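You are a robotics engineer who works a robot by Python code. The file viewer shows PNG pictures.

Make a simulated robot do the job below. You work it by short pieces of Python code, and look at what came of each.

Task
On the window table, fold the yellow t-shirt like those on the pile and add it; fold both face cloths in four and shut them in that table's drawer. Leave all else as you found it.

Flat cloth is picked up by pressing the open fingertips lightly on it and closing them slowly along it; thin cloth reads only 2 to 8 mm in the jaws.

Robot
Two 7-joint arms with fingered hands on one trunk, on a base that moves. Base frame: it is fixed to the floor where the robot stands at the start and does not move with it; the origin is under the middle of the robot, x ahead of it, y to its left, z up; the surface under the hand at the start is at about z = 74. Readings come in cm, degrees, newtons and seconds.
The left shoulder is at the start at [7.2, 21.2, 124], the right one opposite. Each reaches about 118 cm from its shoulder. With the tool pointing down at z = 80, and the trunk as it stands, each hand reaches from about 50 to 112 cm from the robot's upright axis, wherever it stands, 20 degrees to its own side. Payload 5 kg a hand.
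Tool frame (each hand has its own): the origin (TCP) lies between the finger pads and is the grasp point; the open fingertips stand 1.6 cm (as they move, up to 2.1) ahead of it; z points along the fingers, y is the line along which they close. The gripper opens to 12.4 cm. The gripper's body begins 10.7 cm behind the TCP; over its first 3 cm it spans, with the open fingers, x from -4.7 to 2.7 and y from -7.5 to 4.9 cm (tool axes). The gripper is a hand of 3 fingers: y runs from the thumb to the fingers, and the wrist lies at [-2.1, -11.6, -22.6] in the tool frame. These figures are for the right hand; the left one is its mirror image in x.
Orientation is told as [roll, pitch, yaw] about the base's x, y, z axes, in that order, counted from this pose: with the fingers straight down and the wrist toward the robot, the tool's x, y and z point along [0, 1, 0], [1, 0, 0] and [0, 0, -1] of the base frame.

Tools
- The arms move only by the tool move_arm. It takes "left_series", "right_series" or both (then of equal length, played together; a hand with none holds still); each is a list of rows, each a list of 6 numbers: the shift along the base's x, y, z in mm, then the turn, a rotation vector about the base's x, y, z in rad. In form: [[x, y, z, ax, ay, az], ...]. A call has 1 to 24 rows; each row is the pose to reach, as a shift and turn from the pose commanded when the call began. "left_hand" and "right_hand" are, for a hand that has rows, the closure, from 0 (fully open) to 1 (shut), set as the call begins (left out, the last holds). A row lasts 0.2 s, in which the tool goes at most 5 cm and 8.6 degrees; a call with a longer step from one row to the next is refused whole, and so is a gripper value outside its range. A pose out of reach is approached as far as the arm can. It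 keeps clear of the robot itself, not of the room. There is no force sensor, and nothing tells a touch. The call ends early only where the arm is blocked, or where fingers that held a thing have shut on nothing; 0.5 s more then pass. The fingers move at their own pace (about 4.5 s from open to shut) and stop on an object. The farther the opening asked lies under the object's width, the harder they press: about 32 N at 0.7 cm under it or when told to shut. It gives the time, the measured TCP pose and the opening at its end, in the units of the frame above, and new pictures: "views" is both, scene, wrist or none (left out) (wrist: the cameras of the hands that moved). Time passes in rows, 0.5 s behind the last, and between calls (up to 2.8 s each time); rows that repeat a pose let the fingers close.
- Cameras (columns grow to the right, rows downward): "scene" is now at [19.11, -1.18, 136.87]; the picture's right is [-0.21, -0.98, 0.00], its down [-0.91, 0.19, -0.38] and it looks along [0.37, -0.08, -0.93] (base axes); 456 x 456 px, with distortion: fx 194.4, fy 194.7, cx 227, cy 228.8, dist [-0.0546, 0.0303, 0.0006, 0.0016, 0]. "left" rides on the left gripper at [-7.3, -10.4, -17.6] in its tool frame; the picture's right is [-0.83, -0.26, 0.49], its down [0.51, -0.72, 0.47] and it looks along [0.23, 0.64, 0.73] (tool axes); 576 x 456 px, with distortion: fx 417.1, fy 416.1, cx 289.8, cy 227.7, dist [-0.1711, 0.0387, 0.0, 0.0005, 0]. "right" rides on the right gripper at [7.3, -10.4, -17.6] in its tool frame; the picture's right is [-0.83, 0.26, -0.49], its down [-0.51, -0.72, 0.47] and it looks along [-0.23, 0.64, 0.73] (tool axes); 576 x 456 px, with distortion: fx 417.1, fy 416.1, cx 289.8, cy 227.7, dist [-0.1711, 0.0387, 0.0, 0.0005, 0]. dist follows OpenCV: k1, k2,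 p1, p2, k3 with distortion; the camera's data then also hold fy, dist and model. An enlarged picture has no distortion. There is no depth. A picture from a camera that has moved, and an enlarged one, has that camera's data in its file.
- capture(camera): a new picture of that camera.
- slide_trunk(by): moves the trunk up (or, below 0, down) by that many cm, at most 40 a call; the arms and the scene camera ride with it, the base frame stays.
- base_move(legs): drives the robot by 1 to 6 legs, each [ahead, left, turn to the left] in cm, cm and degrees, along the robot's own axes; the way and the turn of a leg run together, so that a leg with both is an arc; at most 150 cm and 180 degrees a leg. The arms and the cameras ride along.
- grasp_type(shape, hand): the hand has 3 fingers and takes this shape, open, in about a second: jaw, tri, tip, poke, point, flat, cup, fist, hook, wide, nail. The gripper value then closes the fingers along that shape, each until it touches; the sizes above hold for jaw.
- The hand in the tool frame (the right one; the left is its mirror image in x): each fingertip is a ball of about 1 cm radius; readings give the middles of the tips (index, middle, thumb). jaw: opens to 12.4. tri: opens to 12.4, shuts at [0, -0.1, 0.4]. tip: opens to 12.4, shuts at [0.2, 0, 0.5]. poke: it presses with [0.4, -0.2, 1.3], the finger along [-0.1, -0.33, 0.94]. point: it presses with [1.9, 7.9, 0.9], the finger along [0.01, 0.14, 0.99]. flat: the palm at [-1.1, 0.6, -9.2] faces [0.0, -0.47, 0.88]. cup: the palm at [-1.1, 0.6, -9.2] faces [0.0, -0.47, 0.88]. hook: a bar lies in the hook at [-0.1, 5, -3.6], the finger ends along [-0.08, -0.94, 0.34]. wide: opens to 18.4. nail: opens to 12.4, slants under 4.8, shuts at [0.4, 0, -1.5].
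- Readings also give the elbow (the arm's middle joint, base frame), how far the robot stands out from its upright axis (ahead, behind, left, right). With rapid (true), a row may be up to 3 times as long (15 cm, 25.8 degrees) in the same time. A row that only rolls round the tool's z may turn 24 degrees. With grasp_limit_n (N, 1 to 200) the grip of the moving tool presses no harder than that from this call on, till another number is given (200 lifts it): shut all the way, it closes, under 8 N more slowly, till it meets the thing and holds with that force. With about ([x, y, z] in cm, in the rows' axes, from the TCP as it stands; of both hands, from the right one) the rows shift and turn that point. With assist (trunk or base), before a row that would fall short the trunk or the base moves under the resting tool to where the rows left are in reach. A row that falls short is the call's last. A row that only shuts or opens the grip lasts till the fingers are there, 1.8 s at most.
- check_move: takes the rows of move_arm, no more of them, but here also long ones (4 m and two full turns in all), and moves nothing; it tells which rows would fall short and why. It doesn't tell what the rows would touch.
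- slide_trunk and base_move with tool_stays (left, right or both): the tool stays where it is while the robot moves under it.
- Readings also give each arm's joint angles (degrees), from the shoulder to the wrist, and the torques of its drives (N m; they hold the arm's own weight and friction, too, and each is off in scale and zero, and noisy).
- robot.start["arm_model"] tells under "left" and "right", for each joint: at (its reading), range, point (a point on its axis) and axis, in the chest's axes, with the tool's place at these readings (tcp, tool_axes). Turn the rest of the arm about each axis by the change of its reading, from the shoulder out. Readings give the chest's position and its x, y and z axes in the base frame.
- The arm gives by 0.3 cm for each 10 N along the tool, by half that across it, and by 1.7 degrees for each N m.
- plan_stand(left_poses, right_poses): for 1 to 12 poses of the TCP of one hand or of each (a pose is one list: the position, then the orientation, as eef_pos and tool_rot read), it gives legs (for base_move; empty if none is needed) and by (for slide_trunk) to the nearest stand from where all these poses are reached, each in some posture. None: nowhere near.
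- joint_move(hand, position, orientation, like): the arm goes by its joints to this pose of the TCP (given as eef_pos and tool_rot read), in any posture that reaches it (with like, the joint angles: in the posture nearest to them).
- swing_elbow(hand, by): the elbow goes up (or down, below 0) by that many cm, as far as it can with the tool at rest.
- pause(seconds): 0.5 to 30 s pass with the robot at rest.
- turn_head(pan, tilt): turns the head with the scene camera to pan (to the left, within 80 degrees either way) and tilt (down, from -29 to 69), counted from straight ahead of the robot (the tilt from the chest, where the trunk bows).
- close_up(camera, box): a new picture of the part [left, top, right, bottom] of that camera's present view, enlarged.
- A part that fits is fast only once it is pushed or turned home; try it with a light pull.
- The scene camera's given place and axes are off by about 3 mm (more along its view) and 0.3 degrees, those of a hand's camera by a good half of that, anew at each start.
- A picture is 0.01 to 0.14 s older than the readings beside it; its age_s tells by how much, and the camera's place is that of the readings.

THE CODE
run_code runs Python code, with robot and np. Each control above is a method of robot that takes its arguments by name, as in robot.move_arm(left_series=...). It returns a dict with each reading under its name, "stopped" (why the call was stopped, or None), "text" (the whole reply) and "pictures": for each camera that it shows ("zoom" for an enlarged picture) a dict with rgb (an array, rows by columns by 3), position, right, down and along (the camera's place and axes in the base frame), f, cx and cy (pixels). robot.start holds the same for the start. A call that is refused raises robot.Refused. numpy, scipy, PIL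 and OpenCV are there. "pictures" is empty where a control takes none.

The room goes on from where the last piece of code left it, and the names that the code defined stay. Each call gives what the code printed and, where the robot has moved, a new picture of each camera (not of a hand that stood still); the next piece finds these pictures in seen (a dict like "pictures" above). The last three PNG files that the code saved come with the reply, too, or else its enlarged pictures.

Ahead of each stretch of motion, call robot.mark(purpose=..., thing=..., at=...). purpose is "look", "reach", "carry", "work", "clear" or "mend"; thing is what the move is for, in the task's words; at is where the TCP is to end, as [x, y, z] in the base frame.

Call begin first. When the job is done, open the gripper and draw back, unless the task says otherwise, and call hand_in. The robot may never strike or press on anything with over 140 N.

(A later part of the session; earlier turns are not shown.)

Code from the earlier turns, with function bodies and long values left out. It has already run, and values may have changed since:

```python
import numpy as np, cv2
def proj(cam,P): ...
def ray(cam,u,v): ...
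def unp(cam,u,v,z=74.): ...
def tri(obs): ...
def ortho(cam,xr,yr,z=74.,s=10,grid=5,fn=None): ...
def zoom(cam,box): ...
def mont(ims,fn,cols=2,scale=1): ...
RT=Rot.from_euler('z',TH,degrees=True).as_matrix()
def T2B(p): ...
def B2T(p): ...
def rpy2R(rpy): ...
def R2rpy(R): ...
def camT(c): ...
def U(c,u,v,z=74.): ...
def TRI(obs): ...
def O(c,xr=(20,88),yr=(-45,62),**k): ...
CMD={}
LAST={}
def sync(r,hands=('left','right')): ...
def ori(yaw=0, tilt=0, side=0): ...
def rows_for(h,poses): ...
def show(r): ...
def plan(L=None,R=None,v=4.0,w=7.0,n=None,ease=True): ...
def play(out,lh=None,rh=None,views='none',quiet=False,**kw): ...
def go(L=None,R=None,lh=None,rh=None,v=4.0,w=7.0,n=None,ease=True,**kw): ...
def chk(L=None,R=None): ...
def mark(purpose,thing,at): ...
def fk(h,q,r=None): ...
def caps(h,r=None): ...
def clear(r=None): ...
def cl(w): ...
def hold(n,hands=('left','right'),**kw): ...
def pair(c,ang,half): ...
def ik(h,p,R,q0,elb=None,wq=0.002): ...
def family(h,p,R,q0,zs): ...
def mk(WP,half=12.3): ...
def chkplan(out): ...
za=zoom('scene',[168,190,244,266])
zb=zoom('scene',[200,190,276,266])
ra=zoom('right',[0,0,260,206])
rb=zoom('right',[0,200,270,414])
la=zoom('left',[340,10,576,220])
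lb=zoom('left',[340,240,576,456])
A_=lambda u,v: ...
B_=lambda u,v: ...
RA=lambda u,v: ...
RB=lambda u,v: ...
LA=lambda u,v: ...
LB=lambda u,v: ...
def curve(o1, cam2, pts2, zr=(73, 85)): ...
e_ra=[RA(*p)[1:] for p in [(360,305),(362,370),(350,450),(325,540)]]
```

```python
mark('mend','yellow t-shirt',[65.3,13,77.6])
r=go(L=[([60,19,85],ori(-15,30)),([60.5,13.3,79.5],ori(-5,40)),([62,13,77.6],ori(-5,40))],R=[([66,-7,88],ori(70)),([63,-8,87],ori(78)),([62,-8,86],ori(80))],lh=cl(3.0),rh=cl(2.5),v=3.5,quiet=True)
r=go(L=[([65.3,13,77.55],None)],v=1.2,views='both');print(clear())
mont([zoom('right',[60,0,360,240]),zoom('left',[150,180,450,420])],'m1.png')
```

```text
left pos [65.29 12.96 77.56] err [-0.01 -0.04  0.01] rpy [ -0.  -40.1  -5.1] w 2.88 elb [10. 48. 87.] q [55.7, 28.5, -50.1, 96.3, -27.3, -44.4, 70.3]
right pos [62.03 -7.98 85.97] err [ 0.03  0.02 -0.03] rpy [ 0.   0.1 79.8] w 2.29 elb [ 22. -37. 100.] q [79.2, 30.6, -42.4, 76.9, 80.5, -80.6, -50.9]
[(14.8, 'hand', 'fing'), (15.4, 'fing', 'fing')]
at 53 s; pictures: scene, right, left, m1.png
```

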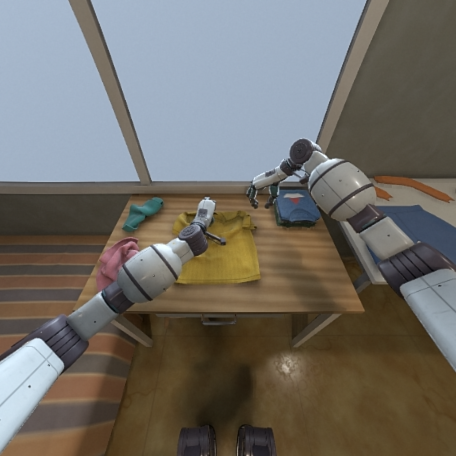

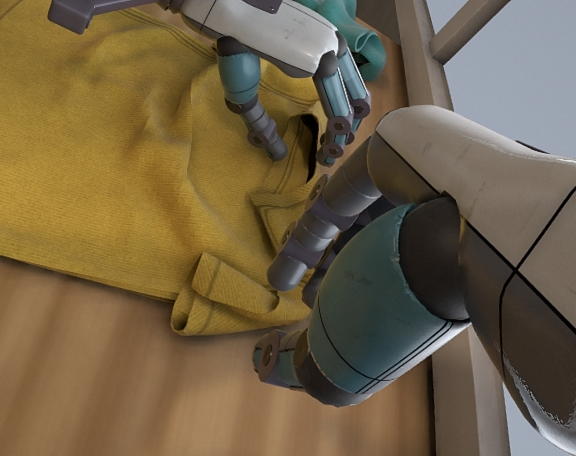

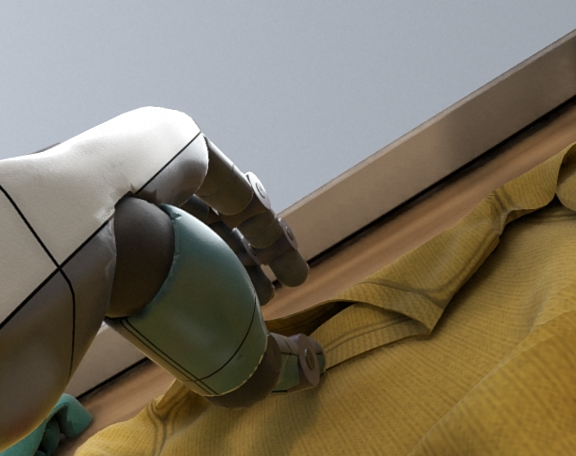

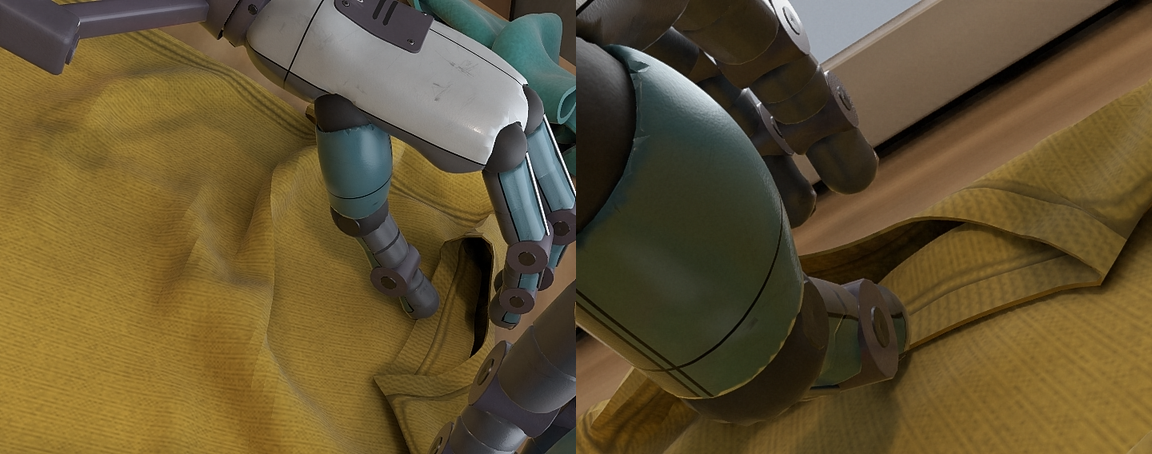

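```python
q1=zoom('right',[235,105,345,195]);q2=zoom('left',[270,290,450,420])
mont([q1,q2],'m1.png',scale=1.2)
def tips(h,r=None):
    r=r or LAST; R=RT.T@rpy2R(r[h+'_tool_rot']); return B2T(r[h+'_eef_pos'])+np.array(r[h+'_fingertips'])@R.T
print(tips('left'), proj(camT(q1),tips('left'))[0]*1.2, proj(camT(q2),tips('left'))[0]*1.2+[691,0])
```

```text
[[67.36 11.98 78.8 ]
 [67.61 14.25 78.79]
 [63.59 13.13 75.61]] [[552.81 366.32]
 [573.12 276.75]
 [267.86 332.95]] [[779.22 -48.42]
 [658.03  21.17]
 [827.08 278.45]]
at 53 s; pictures: m1.png
```

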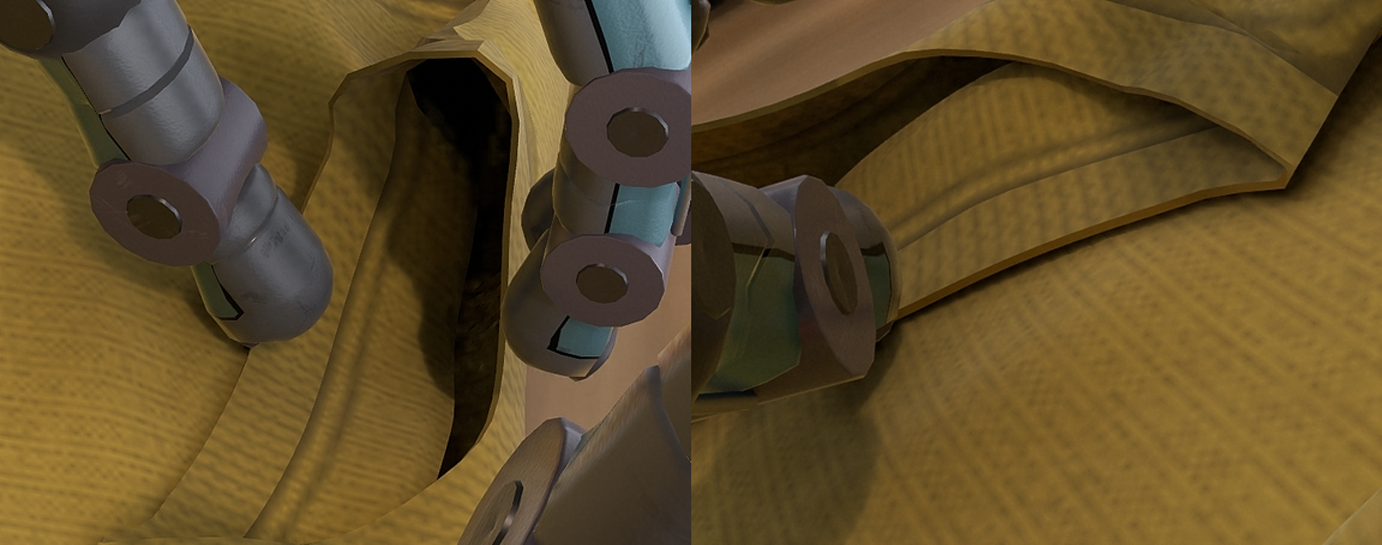

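```python
def tcp_for(tip,R,off): return np.array(tip,float)-R@np.array(off,float)
Rn=ori(-5,12)
p=tcp_for([63.3,13.1,75.55],Rn,[0,-2.0,0.4]);print(p)
r=go(L=[(p,Rn)],lh=cl(2.0),quiet=True)
print(tips('left'))
q1=zoom('right',[235,105,345,195])
r=hold(5,hands=('left',),lh=1,views='both'); print(tips('left'))
q2=zoom('right',[235,105,345,195])
mont([q1,q2],'m1.png',scale=1.2)
```

```text
[65.17 12.94 76.36]
[[67.16 11.87 76.24]
 [67.39 14.1  76.2 ]
 [63.27 13.1  75.55]]
left pos [65.19 12.92 76.36] err [ 0.03 -0.02  0.  ] rpy [  0.2 -12.   -4.9] w 0.0 elb [18. 47. 93.] q [69.3, 28.5, -55.4, 92.1, 13.4, -62.1, 50.4]
right pos [62.03 -7.97 85.98] err [ 0.03  0.03 -0.02] rpy [ 0.   0.1 79.8] w 2.29 elb [ 22. -37. 100.] q [79.1, 30.6, -42.4, 76.9, 80.5, -80.6, -51.0]
[[65.41 12.05 76.01]
 [65.41 14.73 76.02]
 [64.98 13.26 76.14]]
at 58 s; pictures: scene, left, m1.png
```

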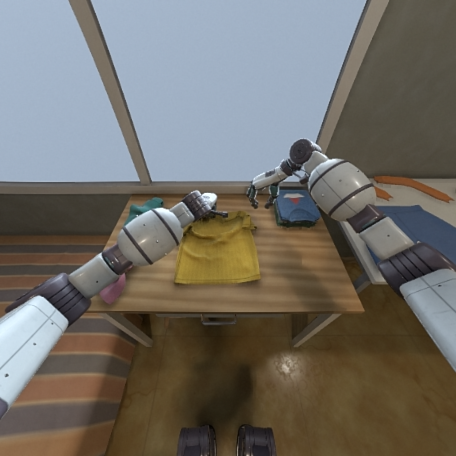

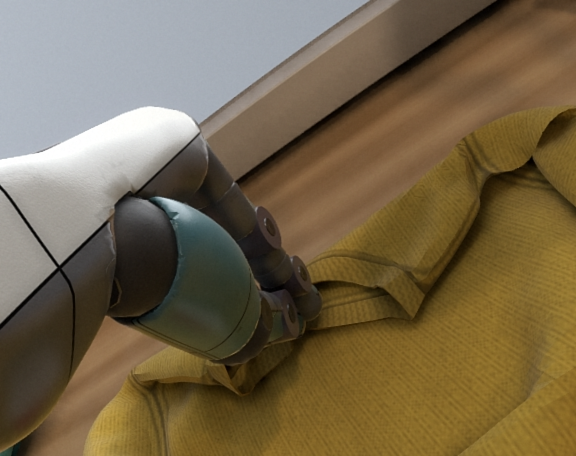

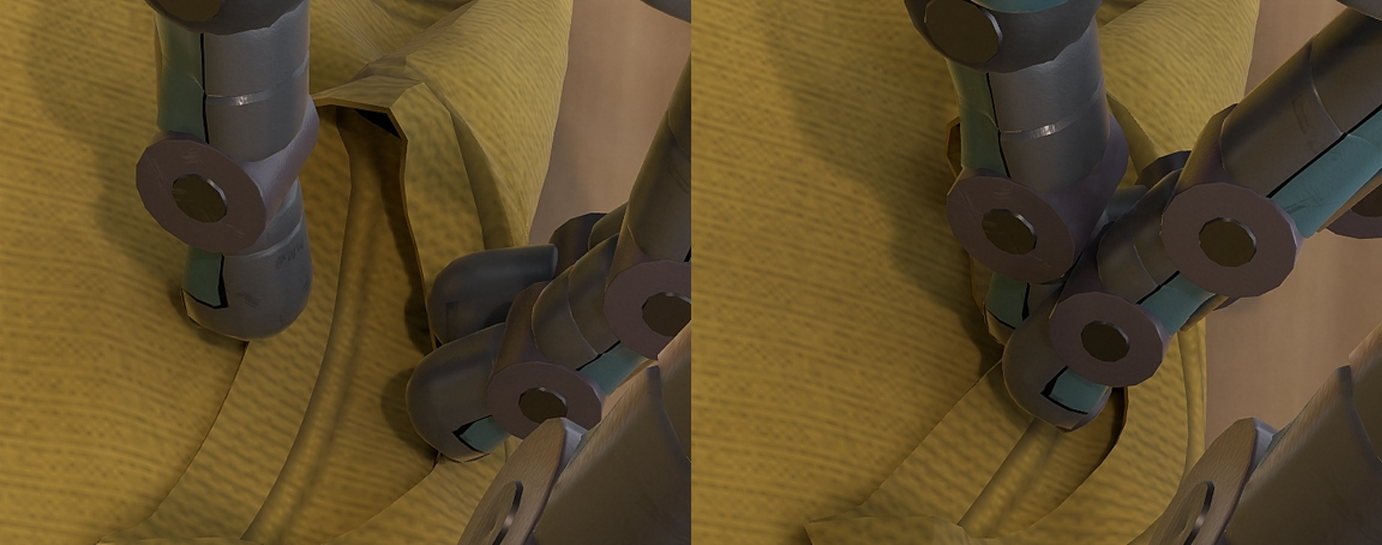

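```python
r=go(L=[([66,13,79],ori(-5,10)),([68.5,12.8,81],ori(-5,5))],v=1.5,views='both')
mont([zoom('right',[140,40,400,246]),zoom('left',[150,180,500,456])],'m1.png',scale=1.2)
```

```text
left pos [68.48 12.81 81.  ] err [-0.02  0.01  0.  ] rpy [-0.1 -5.2 -4.8] w 0.0 elb [22. 45. 97.] q [76.9, 25.8, -54.7, 86.3, 24.7, -68.0, 44.0]
right pos [62.01 -7.96 85.98] err [ 0.01  0.04 -0.02] rpy [ 0.   0.1 79.8] w 2.29 elb [ 22. -37. 100.] q [79.2, 30.6, -42.3, 77.0, 80.5, -80.6, -50.9]
at 59 s; pictures: scene, left, m1.png
```

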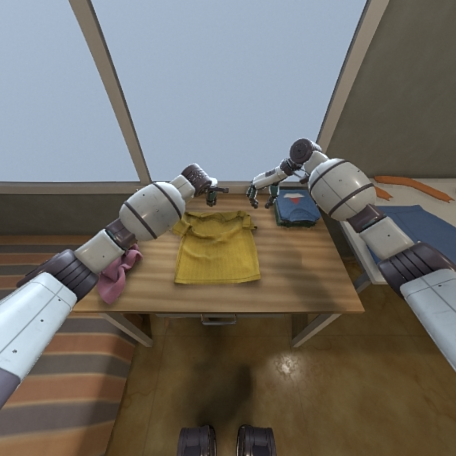

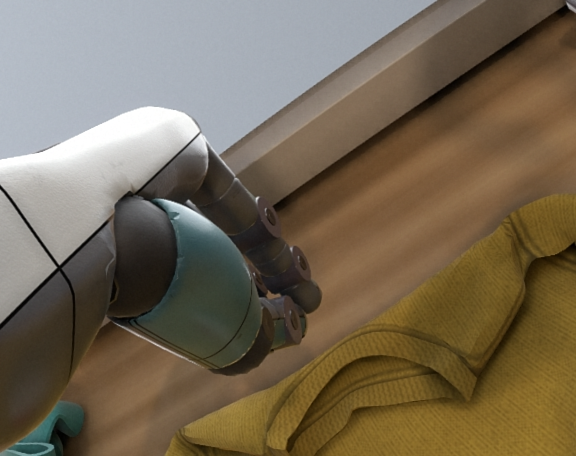

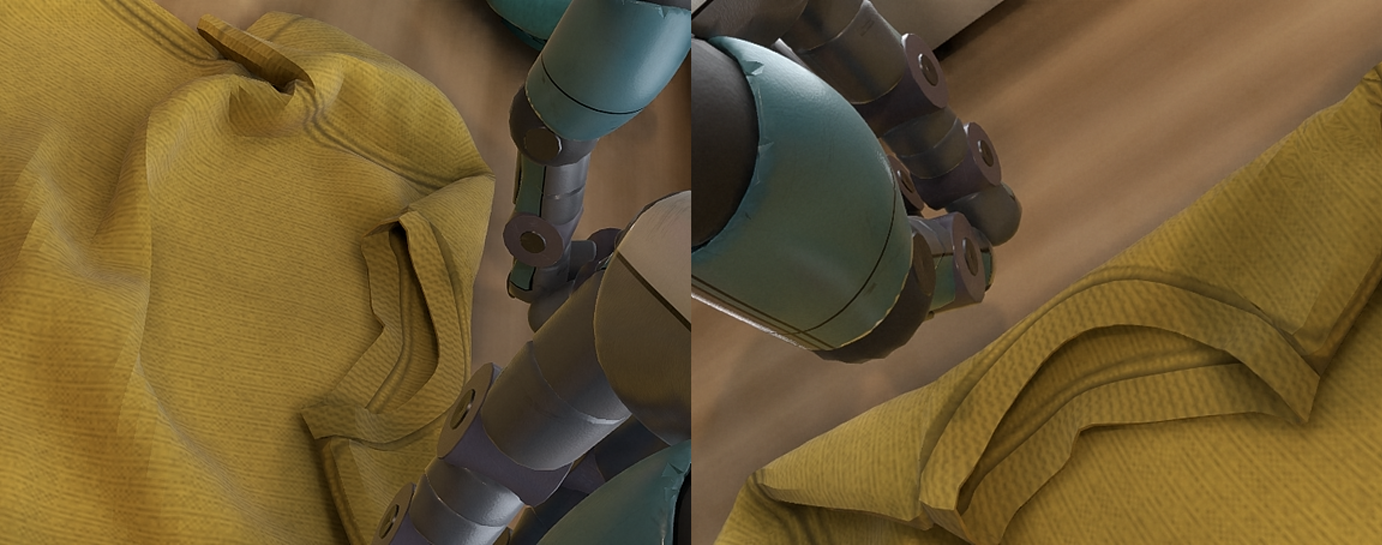

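```python
q1=zoom('right',[140,40,400,246]);q2=zoom('left',[150,180,500,456])
print('R tip',TRI([(q1,302/1.2,412/1.2),(q2,(1312-691)/1.2,421/1.2)]))
print('L tip',TRI([(q1,362/1.2,238/1.2),(q2,(968-691)/1.2,541/1.2)]))
print('kink',TRI([(q1,383/1.2,329/1.2),(q2,(1081-691)/1.2,430/1.2)]))
O(seen['left'],z=75.2,xr=(55,80),yr=(-8,30),s=24,fn='o1.png');
chk(L=[([63,12.3,80],ori(-90)),([63,12.3,75.5],ori(-90)),([78,12.3,75.5],ori(-90))],R=[([47,8,80],ori(70)),([47,8,75.6],ori(70)),([47,8,75.6],ori(70))]);
```

```text
R tip (array([61.73,  7.42, 75.78]), array([0.11, 0.11]))
L tip (array([62.83, 17.41, 76.16]), array([0.4, 0.4]))
kink (array([64.28, 13.11, 75.95]), array([0.15, 0.15]))
left hand would fall short: row 3 (row 3: the arm is stretched; short by 4.4 cm and 0.0 degrees; the last pose is in reach with the trunk moved by -15.0 cm; with assist the robot looks for a place from which the rows are in reach)
left fingertips at the last pose, as now bent (base frame): [[76.4, -14.8, 74.9], [78.9, -15.6, 75.0], [77.9, -14.3, 75.4]]
right fingertips at the last pose, as now bent (base frame): [[47.8, -6.0, 75.1], [49.6, -7.5, 75.1], [45.5, -10.0, 75.2]]
at 59 s; pictures: scene, o1.png
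```

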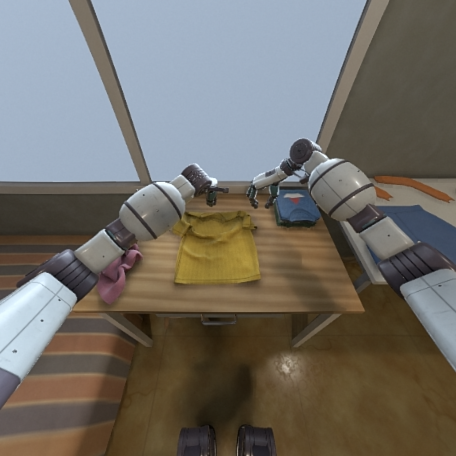

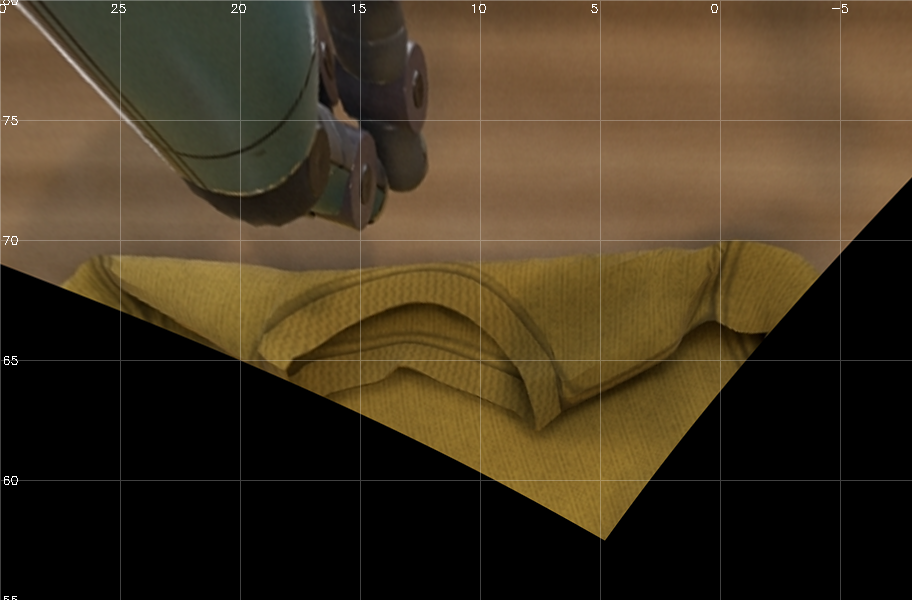

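```python
chk(L=[([63,12.3,80],ori(-92,2,15)),([63,12.3,75.5],ori(-92,2,15)),([78,12.3,75.5],ori(-92,2,15))]);
r=go(L=[([66,13,82],ori(-50,2,8)),([63.6,12.3,78.8],ori(-92,2,15))],R=[([53,0,84],ori(70)),([47,7.5,78.5],ori(60))],lh=cl(8),rh=cl(5),w=8,views='both');print(clear())
print(tips('left'),tips('right'))
```

```text
every row is in reach
left fingertips at the last pose, as now bent (base frame): [[76.6, -14.9, 74.7], [79.0, -15.7, 75.4], [77.9, -14.3, 75.4]]
left pos [63.55 12.26 78.79] err [-0.05 -0.04 -0.01] rpy [ 15.3  -1.9 -92. ] w 7.97 elb [ 23.  49. 101.] q [82.8, 31.3, -61.6, 77.0, 86.8, -58.6, -66.4]
right pos [47.01  7.57 78.47] err [ 0.01  0.07 -0.03] rpy [ 0.   0.3 60.2] w 4.63 elb [ 15. -36.  91.] q [64.0, 29.2, -48.9, 105.4, 52.3, -70.0, -7.6]
[(6.7, 'hand', 'hand'), (8.1, 'hand', 'fing')]
[[62.54  7.28 78.26]
 [65.    7.19 78.91]
 [63.8  17.35 78.27]] [[48.08 11.04 77.93]
 [50.06  9.79 77.97]
 [45.31  4.42 78.07]]
at 62 s; pictures: scene, right, left
```

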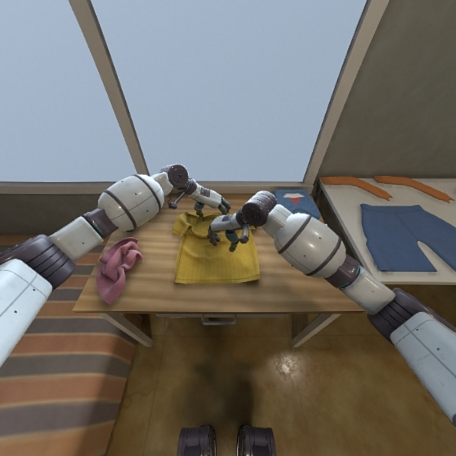

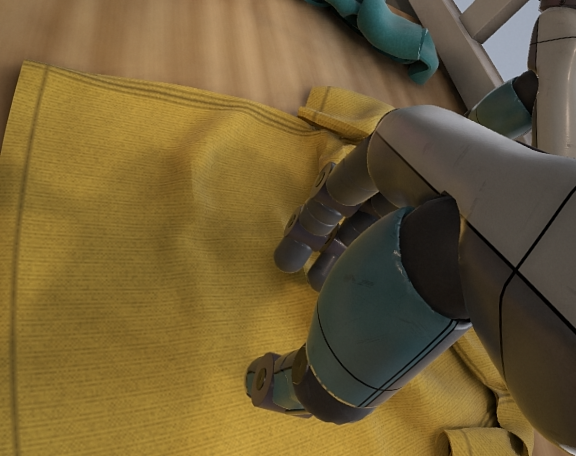

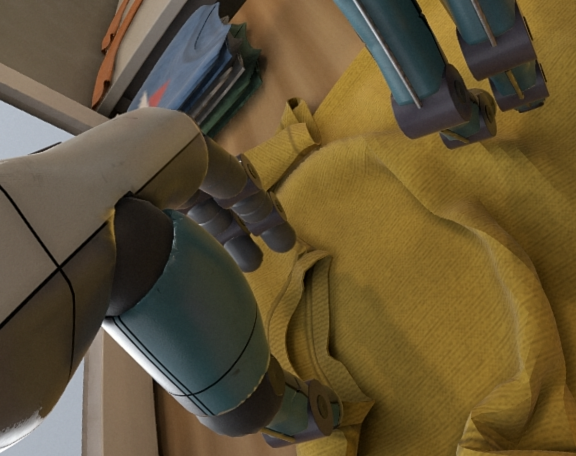

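```python
r=go(L=[([64.1,12.3,75.5],None)],R=[([47,7.5,75.5],None)],v=1.2,views='both')
print(tips('left'),tips('right'),r['left_joint torques'],r['right_joint torques'])
```

```text
left pos [64.06 12.28 75.69] err [-0.04 -0.02  0.19] rpy [ 15.3  -1.7 -91.9] w 8.36 elb [ 23.  48. 100.] q [81.7, 29.8, -62.3, 73.3, 87.1, -57.0, -69.3]
right pos [47.02  7.56 75.8 ] err [0.02 0.06 0.3 ] rpy [-0.1 -0.1 60.3] w 4.88 elb [ 14. -36.  90.] q [62.2, 29.0, -49.4, 103.5, 51.5, -67.1, -9.3]
[[63.06  7.3  75.14]
 [65.52  7.21 75.8 ]
 [64.43 17.46 75.15]] [[48.09 11.04 75.28]
 [50.07  9.79 75.33]
 [45.24  4.46 75.37]] [46.72, 5.21, 16.36, 6.88, 1.29, 0.39, 0.07] [28.23, 6.53, 10.23, 9.25, 0.12, 0.14, -0.14]
at 64 s; pictures: scene, right, left
```

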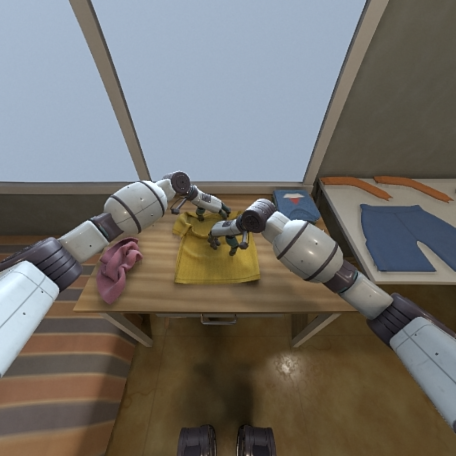

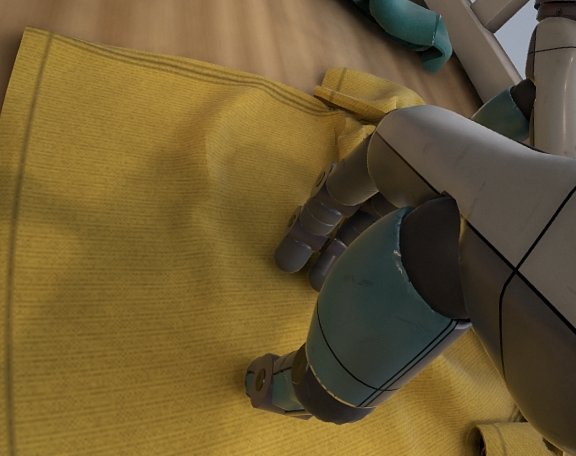

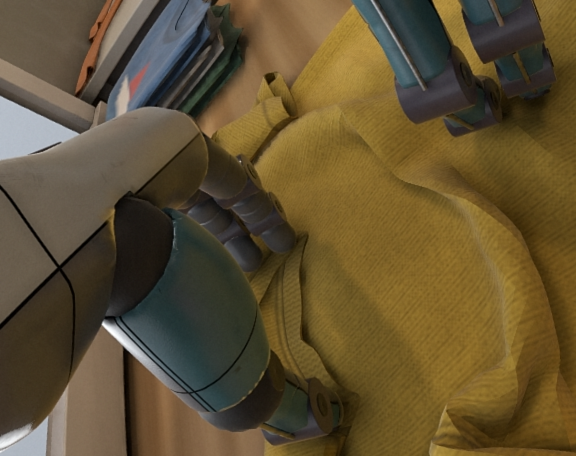

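```python
r=go(L=[([65,12.2,75.6],None),([70.5,12,75.6],None)],v=1.0,views='both')
```

```text
left pos [70.35 12.01 75.73] err [-0.15  0.01  0.13] rpy [ 15.2  -1.8 -91.8] w 4.98 elb [ 27.  43. 102.] q [85.4, 22.4, -60.2, 57.6, 89.7, -59.9, -78.2]
right pos [46.99  7.58 75.78] err [-0.01  0.08  0.28] rpy [ 0.   0.  60.2] w 5.07 elb [ 14. -36.  90.] q [62.3, 29.0, -49.4, 103.5, 51.4, -67.2, -9.2]
at 66 s; pictures: scene, left
```

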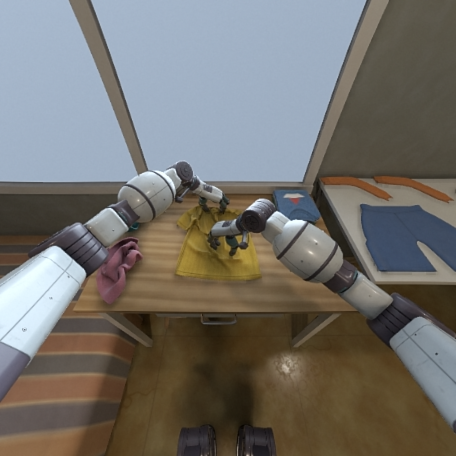

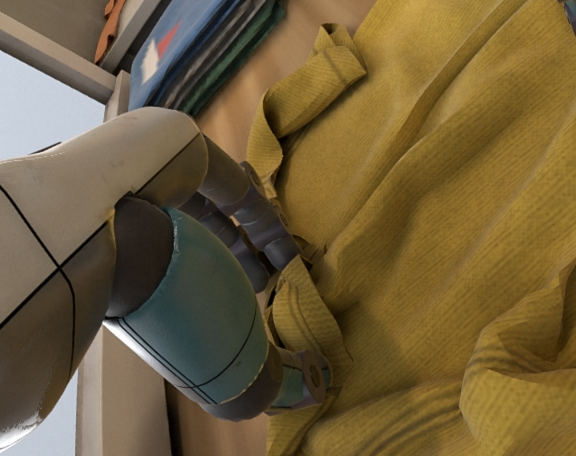

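```python
print(tips('left'),LAST['left_fingertips'],LAST['left_joint torques'],LAST['right_joint torques'])
mont([zoom('scene',[165,185,275,295]),zoom('left',[200,160,450,456]),robot.capture(camera='right')['pictures']['right']],'m1.png',scale=1.2)
```

```text
[[69.53  8.47 75.27]
 [71.98  8.63 75.88]
 [70.46 15.41 75.33]] [[-0.83, 3.55, 0.37], [1.69, 3.33, 0.41], [-0.07, -3.41, 0.28]] [53.26, 2.82, 15.9, 6.95, 1.3, 0.57, -0.02] [29.34, 5.21, 10.09, 9.14, 0.17, 0.52, 0.02]
at 66 s; pictures: m1.png
```

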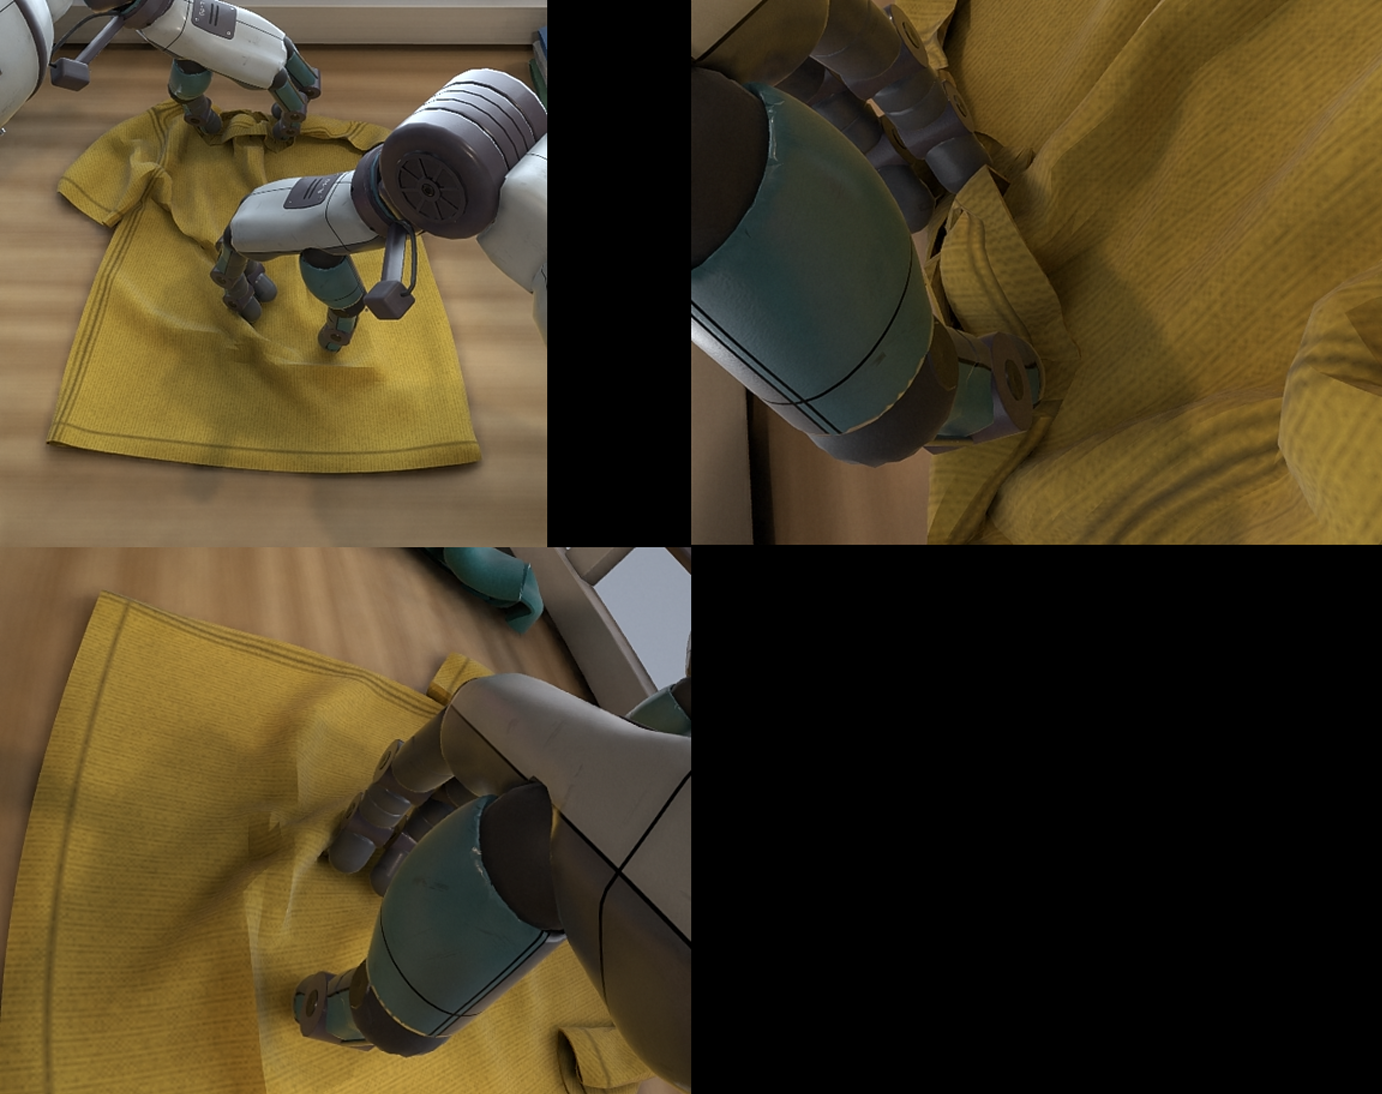

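```python
r=go(L=[([70,12.2,79],None),([66,16,86],ori(-75,2,8))],R=[([47,7,79],None),([54,-8,86],ori(70))],v=3,views='both')
Z=zoom('scene',[160,180,285,305]);O(Z,z=74.5,xr=(28,85),yr=(-15,38),s=15,fn='o1.png');
```

```text
left pos [65.96 16.02 86.02] err [-0.04  0.02  0.02] rpy [  7.8  -2.2 -75. ] w 7.65 elb [ 24.  51. 106.] q [88.5, 34.0, -61.6, 77.6, 85.3, -60.8, -45.6]
right pos [54.01 -7.97 85.99] err [ 0.01  0.03 -0.01] rpy [ 0.  -0.1 69.7] w 4.88 elb [ 16. -43.  98.] q [70.6, 38.5, -40.6, 96.4, 75.4, -75.3, -32.2]
at 69 s; pictures: scene, right, left, o1.png
```

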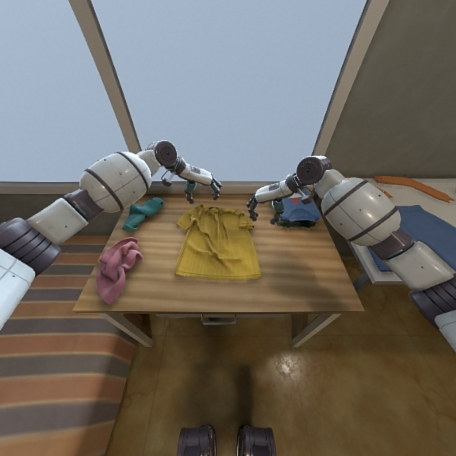

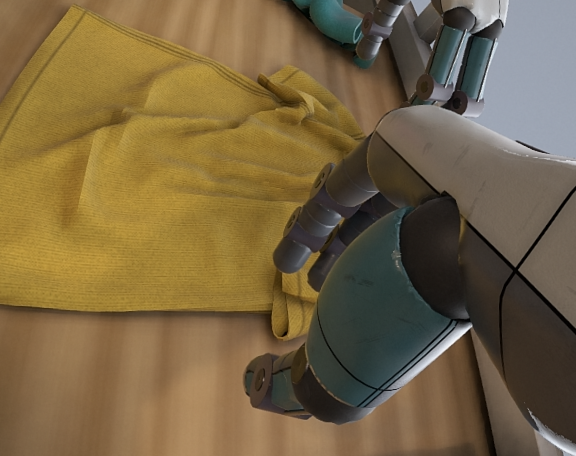

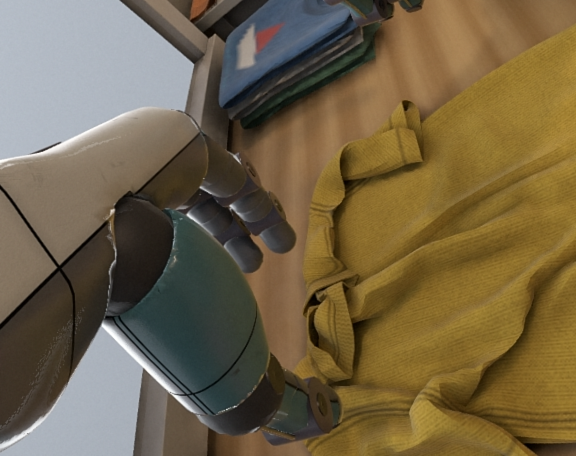

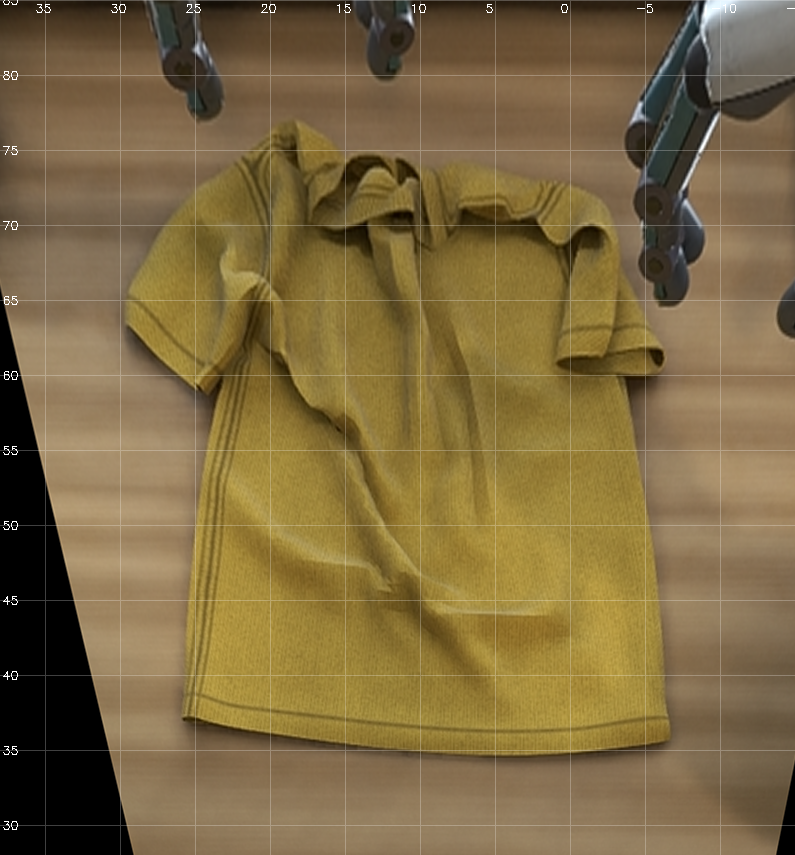

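```python
mark('mend','yellow t-shirt',[39.8,23.3,75.4])
r=go(L=[([50,22,86],ori(-40)),([39.8,23.3,79],ori(-12))],R=[([44,-6,84],ori(40)),([38.2,-4.3,79],ori(12))],lh=cl(3),rh=cl(3),w=8,views='both')
print(clear(),tips('left'),tips('right'))
def OT(h,xr,yr,z=74.3,s=24):
    c=robot.capture(camera=h)['pictures'][h]; im=O(c,xr=xr,yr=yr,z=z,s=s)
    for hh in ('left','right'):
        for t in tips(hh): cv2.circle(im,(int((yr[1]-t[1])*s),int((xr[1]-t[0])*s)),s,(255,0,0),1)
    return im
mont([OT('left',(30,52),(10,32)),OT('right',(30,52),(-13,9))],'o1.png')
```

```text
left pos [39.72 23.31 79.06] err [-0.08  0.01  0.06] rpy [  0.2  -0.1 -11.9] w 3.02 elb [  6.  66. 102.] q [63.7, 56.9, -60.6, 127.6, 28.1, -69.4, 55.7]
right pos [38.19 -4.26 79.05] err [-0.01  0.04  0.05] rpy [ 0.2  0.1 11.9] w 2.97 elb [  3. -43.  88.] q [46.4, 38.5, -40.8, 128.8, 19.5, -83.9, 42.4]
[(10.7, 'cam', 'cam'), (17.2, 'cam', 'hand')] [[41.86 22.08 78.55]
 [42.34 24.42 78.61]
 [37.22 23.79 78.75]] [[40.39 -3.03 78.61]
 [41.02 -5.25 78.62]
 [35.63 -4.78 78.6 ]]
at 71 s; pictures: scene, right, left, o1.png
```

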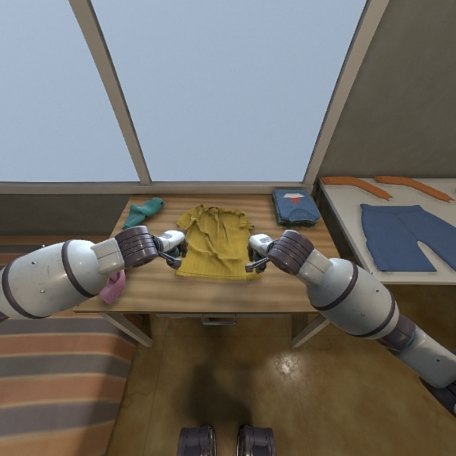

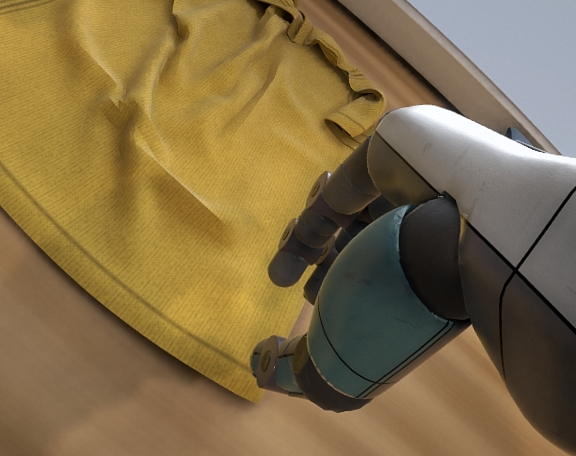

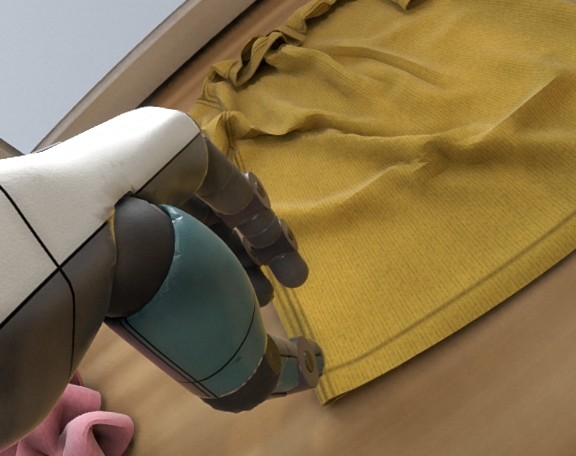

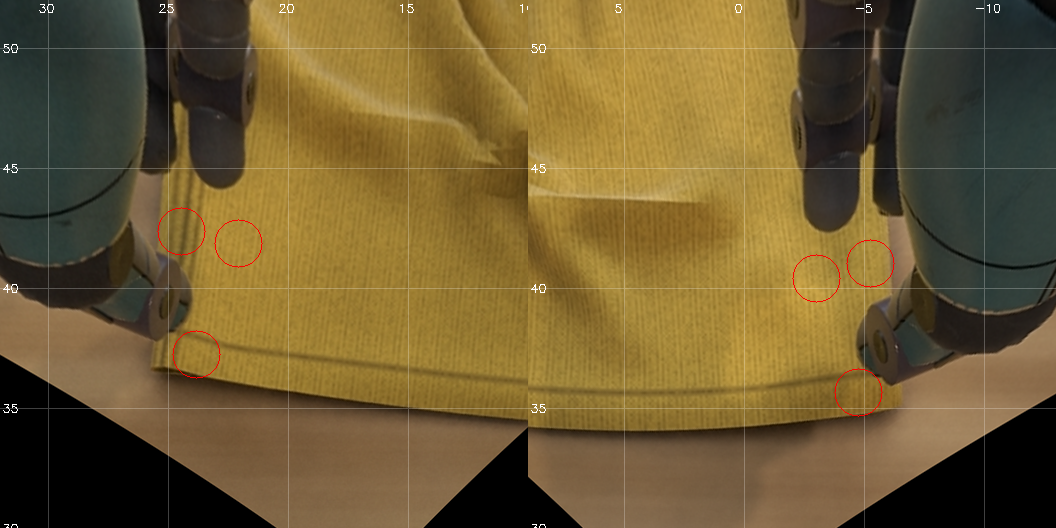

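```python
r=go(L=[([39.6,23.4,75.35],None)],R=[([38.0,-4.4,75.5],None)],v=1.5)
r=hold(7,lh=1,rh=1); print(r['left_fingertips'],r['right_fingertips'])
r=go(L=[([40,23.4,78],None),([46,23.4,87],None)],R=[([38.6,-4.4,78],None),([45.3,-4.5,87],None)],v=2.5,views='both');print(r['left_fingertips'],r['right_fingertips'])
```

```text
left pos [39.56 23.41 75.51] err [-0.04  0.01  0.16] rpy [  0.3  -0.1 -12. ] w 3.15 elb [  5.  65. 100.] q [60.8, 56.0, -61.3, 125.1, 24.8, -66.5, 55.8]
right pos [38.02 -4.35 75.75] err [0.02 0.05 0.25] rpy [ 0.   0.  11.9] w 3.0 elb [  1. -43.  87.] q [44.0, 38.4, -41.7, 126.5, 16.9, -80.1, 42.2]
left pos [39.52 23.38 75.55] err [-0.08 -0.02  0.2 ] rpy [  0.2  -0.1 -12. ] w 0.0 elb [  5.  65. 100.] q [60.9, 56.0, -61.3, 125.1, 24.9, -66.6, 55.8]
right pos [37.97 -4.29 75.77] err [-0.03  0.11  0.27] rpy [ 0.1  0.2 12. ] w 0.0 elb [  1. -43.  88.] q [44.0, 38.4, -41.7, 126.5, 17.0, -80.3, 42.2]
[[-0.8, 0.4, 0.51], [1.57, 0.36, 0.53], [0.14, -1.0, 0.44]] [[0.77, 0.3, 0.46], [-1.6, 0.53, 0.36], [-0.23, -0.98, 0.45]]
left pos [46.03 23.37 87.03] err [ 0.03 -0.03  0.03] rpy [  0.2   0.1 -12. ] w 0.0 elb [ 10.  64. 104.] q [72.3, 53.8, -56.5, 123.4, 38.8, -74.6, 49.5]
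right pos [45.31 -4.43 86.99] err [ 0.01  0.07 -0.01] rpy [ 0.   0.2 12. ] w 0.0 elb [ 10. -41.  90.] q [57.3, 34.8, -37.7, 123.7, 27.7, -90.3, 38.1]
[[-0.8, 0.4, 0.51], [1.57, 0.36, 0.53], [0.14, -1.0, 0.44]] [[0.78, 0.07, 0.35], [-1.6, 0.53, 0.36], [-0.23, -0.98, 0.45]]
at 78 s; pictures: scene, right, left
```

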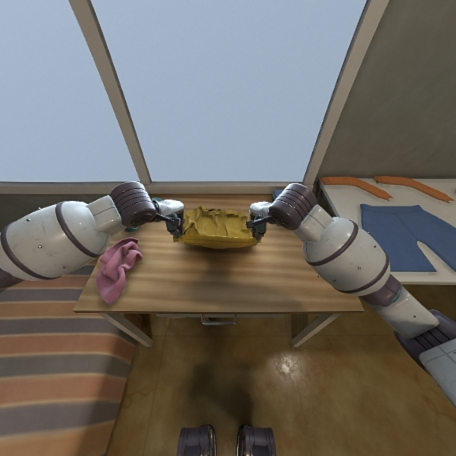

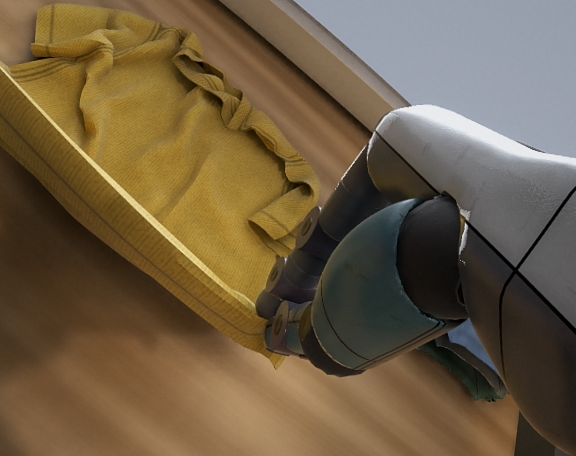

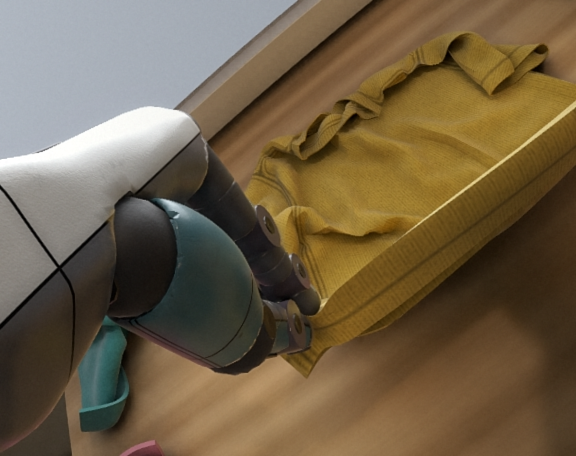

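```python
out=plan(L=[([57,23.8,104],ori(-12,5)),([70,24.2,122],ori(-12,10))],R=[([57,-4.1,104],ori(12,5)),([70,-3.7,122],ori(12,10))],v=3.5);chkplan(out)
r=play(out,views='both')
Z=zoom('scene',[150,90,290,240])
```

```text
15 every row is in reach
left pos [ 69.98  24.18 122.  ] err [-0.02 -0.02  0.  ] rpy [ -0.1 -10.2 -12.1] w 0.0 elb [ 27.  54. 118.] q [105.3, 36.5, -48.3, 89.3, 54.1, -82.5, 27.5]
right pos [ 70.06  -3.68 122.04] err [0.06 0.02 0.04] rpy [  0.1 -10.1  12. ] w 0.0 elb [ 31. -30. 112.] q [97.6, 20.3, -32.9, 88.6, 37.1, -94.0, 23.1]
at 82 s; pictures: scene, right, left, 117_zoom.png
```

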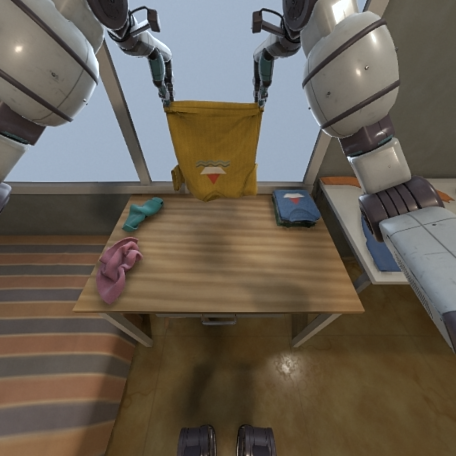

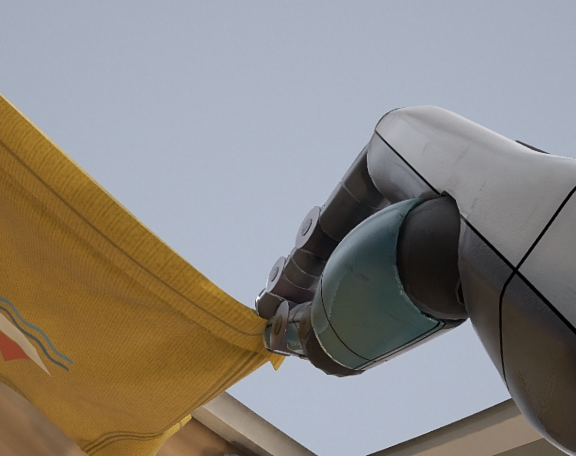

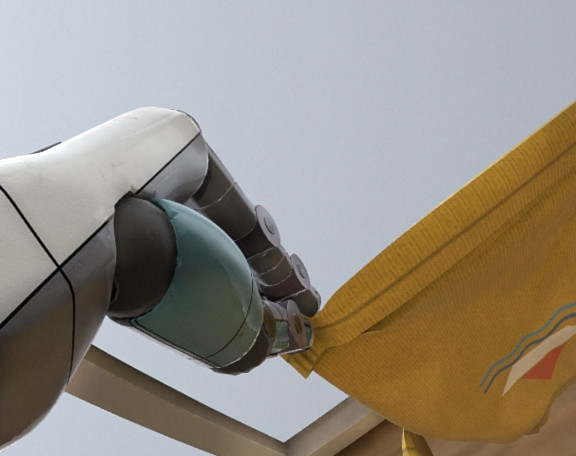

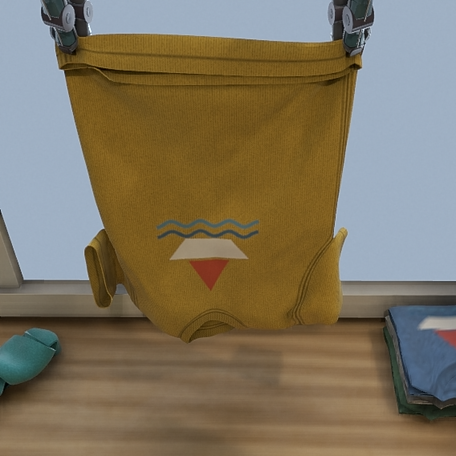

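```python
za=zoom('scene',[160,140,236,216]);zb=zoom('scene',[200,140,276,216])
mont([za,zb],'m1.png',scale=1.5)
c=camT(za)
def onplane(c,u,v,d):
    o,D=ray(camT(c),u,v); return o+D*(d-o[0])/D[0]
for uv in [(186,342),(210,290),(100,306),(103,229),(345,228),(338,322),(240,328)]: print(uv,onplane(Z,*uv,70.5))
```

```text
(186, 342) [70.5  15.98 81.26]
(210, 290) [70.5  11.77 90.83]
(100, 306) [70.5  27.97 88.05]
(103, 229) [ 70.5   25.21 100.28]
(345, 228) [ 70.5   -6.27 100.43]
(338, 322) [70.5  -7.08 85.14]
(240, 328) [70.5   7.59 84.  ]
at 85 s; pictures: m1.png
```

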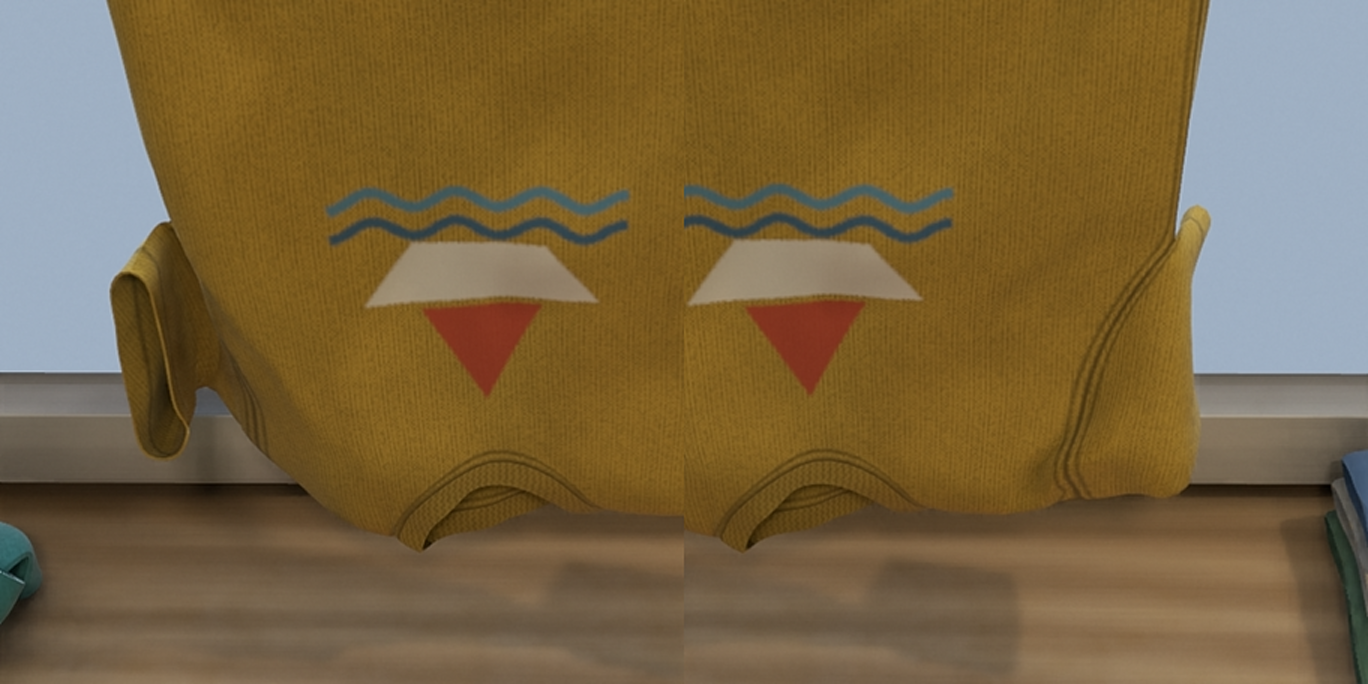

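```python
def shake(offs,hands=('left','right'),**kw):
    out={h:[(CMD[h][0]+np.array(o,float),CMD[h][1]) for o in offs] for h in hands}
    return play(out,rapid=True,**kw)
r=shake([(-4,0,6),(3,0,-3),(-6,0,8),(3,0,-3),(-6,0,8),(2,0,-2),(0,0,0),(0,0,0)],views='both')
za=zoom('scene',[150,90,290,240])
```

```text
left pos [ 69.69  24.17 122.34] err [-0.31 -0.03  0.34] rpy [ -0.1 -10.  -12.1] w 0.0 elb [ 27.  54. 119.] q [106.0, 36.8, -48.9, 89.4, 54.8, -82.7, 27.8]
right pos [ 69.64  -3.68 122.35] err [-0.36  0.02  0.35] rpy [  0.1 -10.2  12. ] w 0.0 elb [ 31. -30. 112.] q [97.7, 20.6, -33.0, 89.2, 37.5, -94.4, 23.6]
at 89 s; pictures: scene, right, left, 122_zoom.png
```

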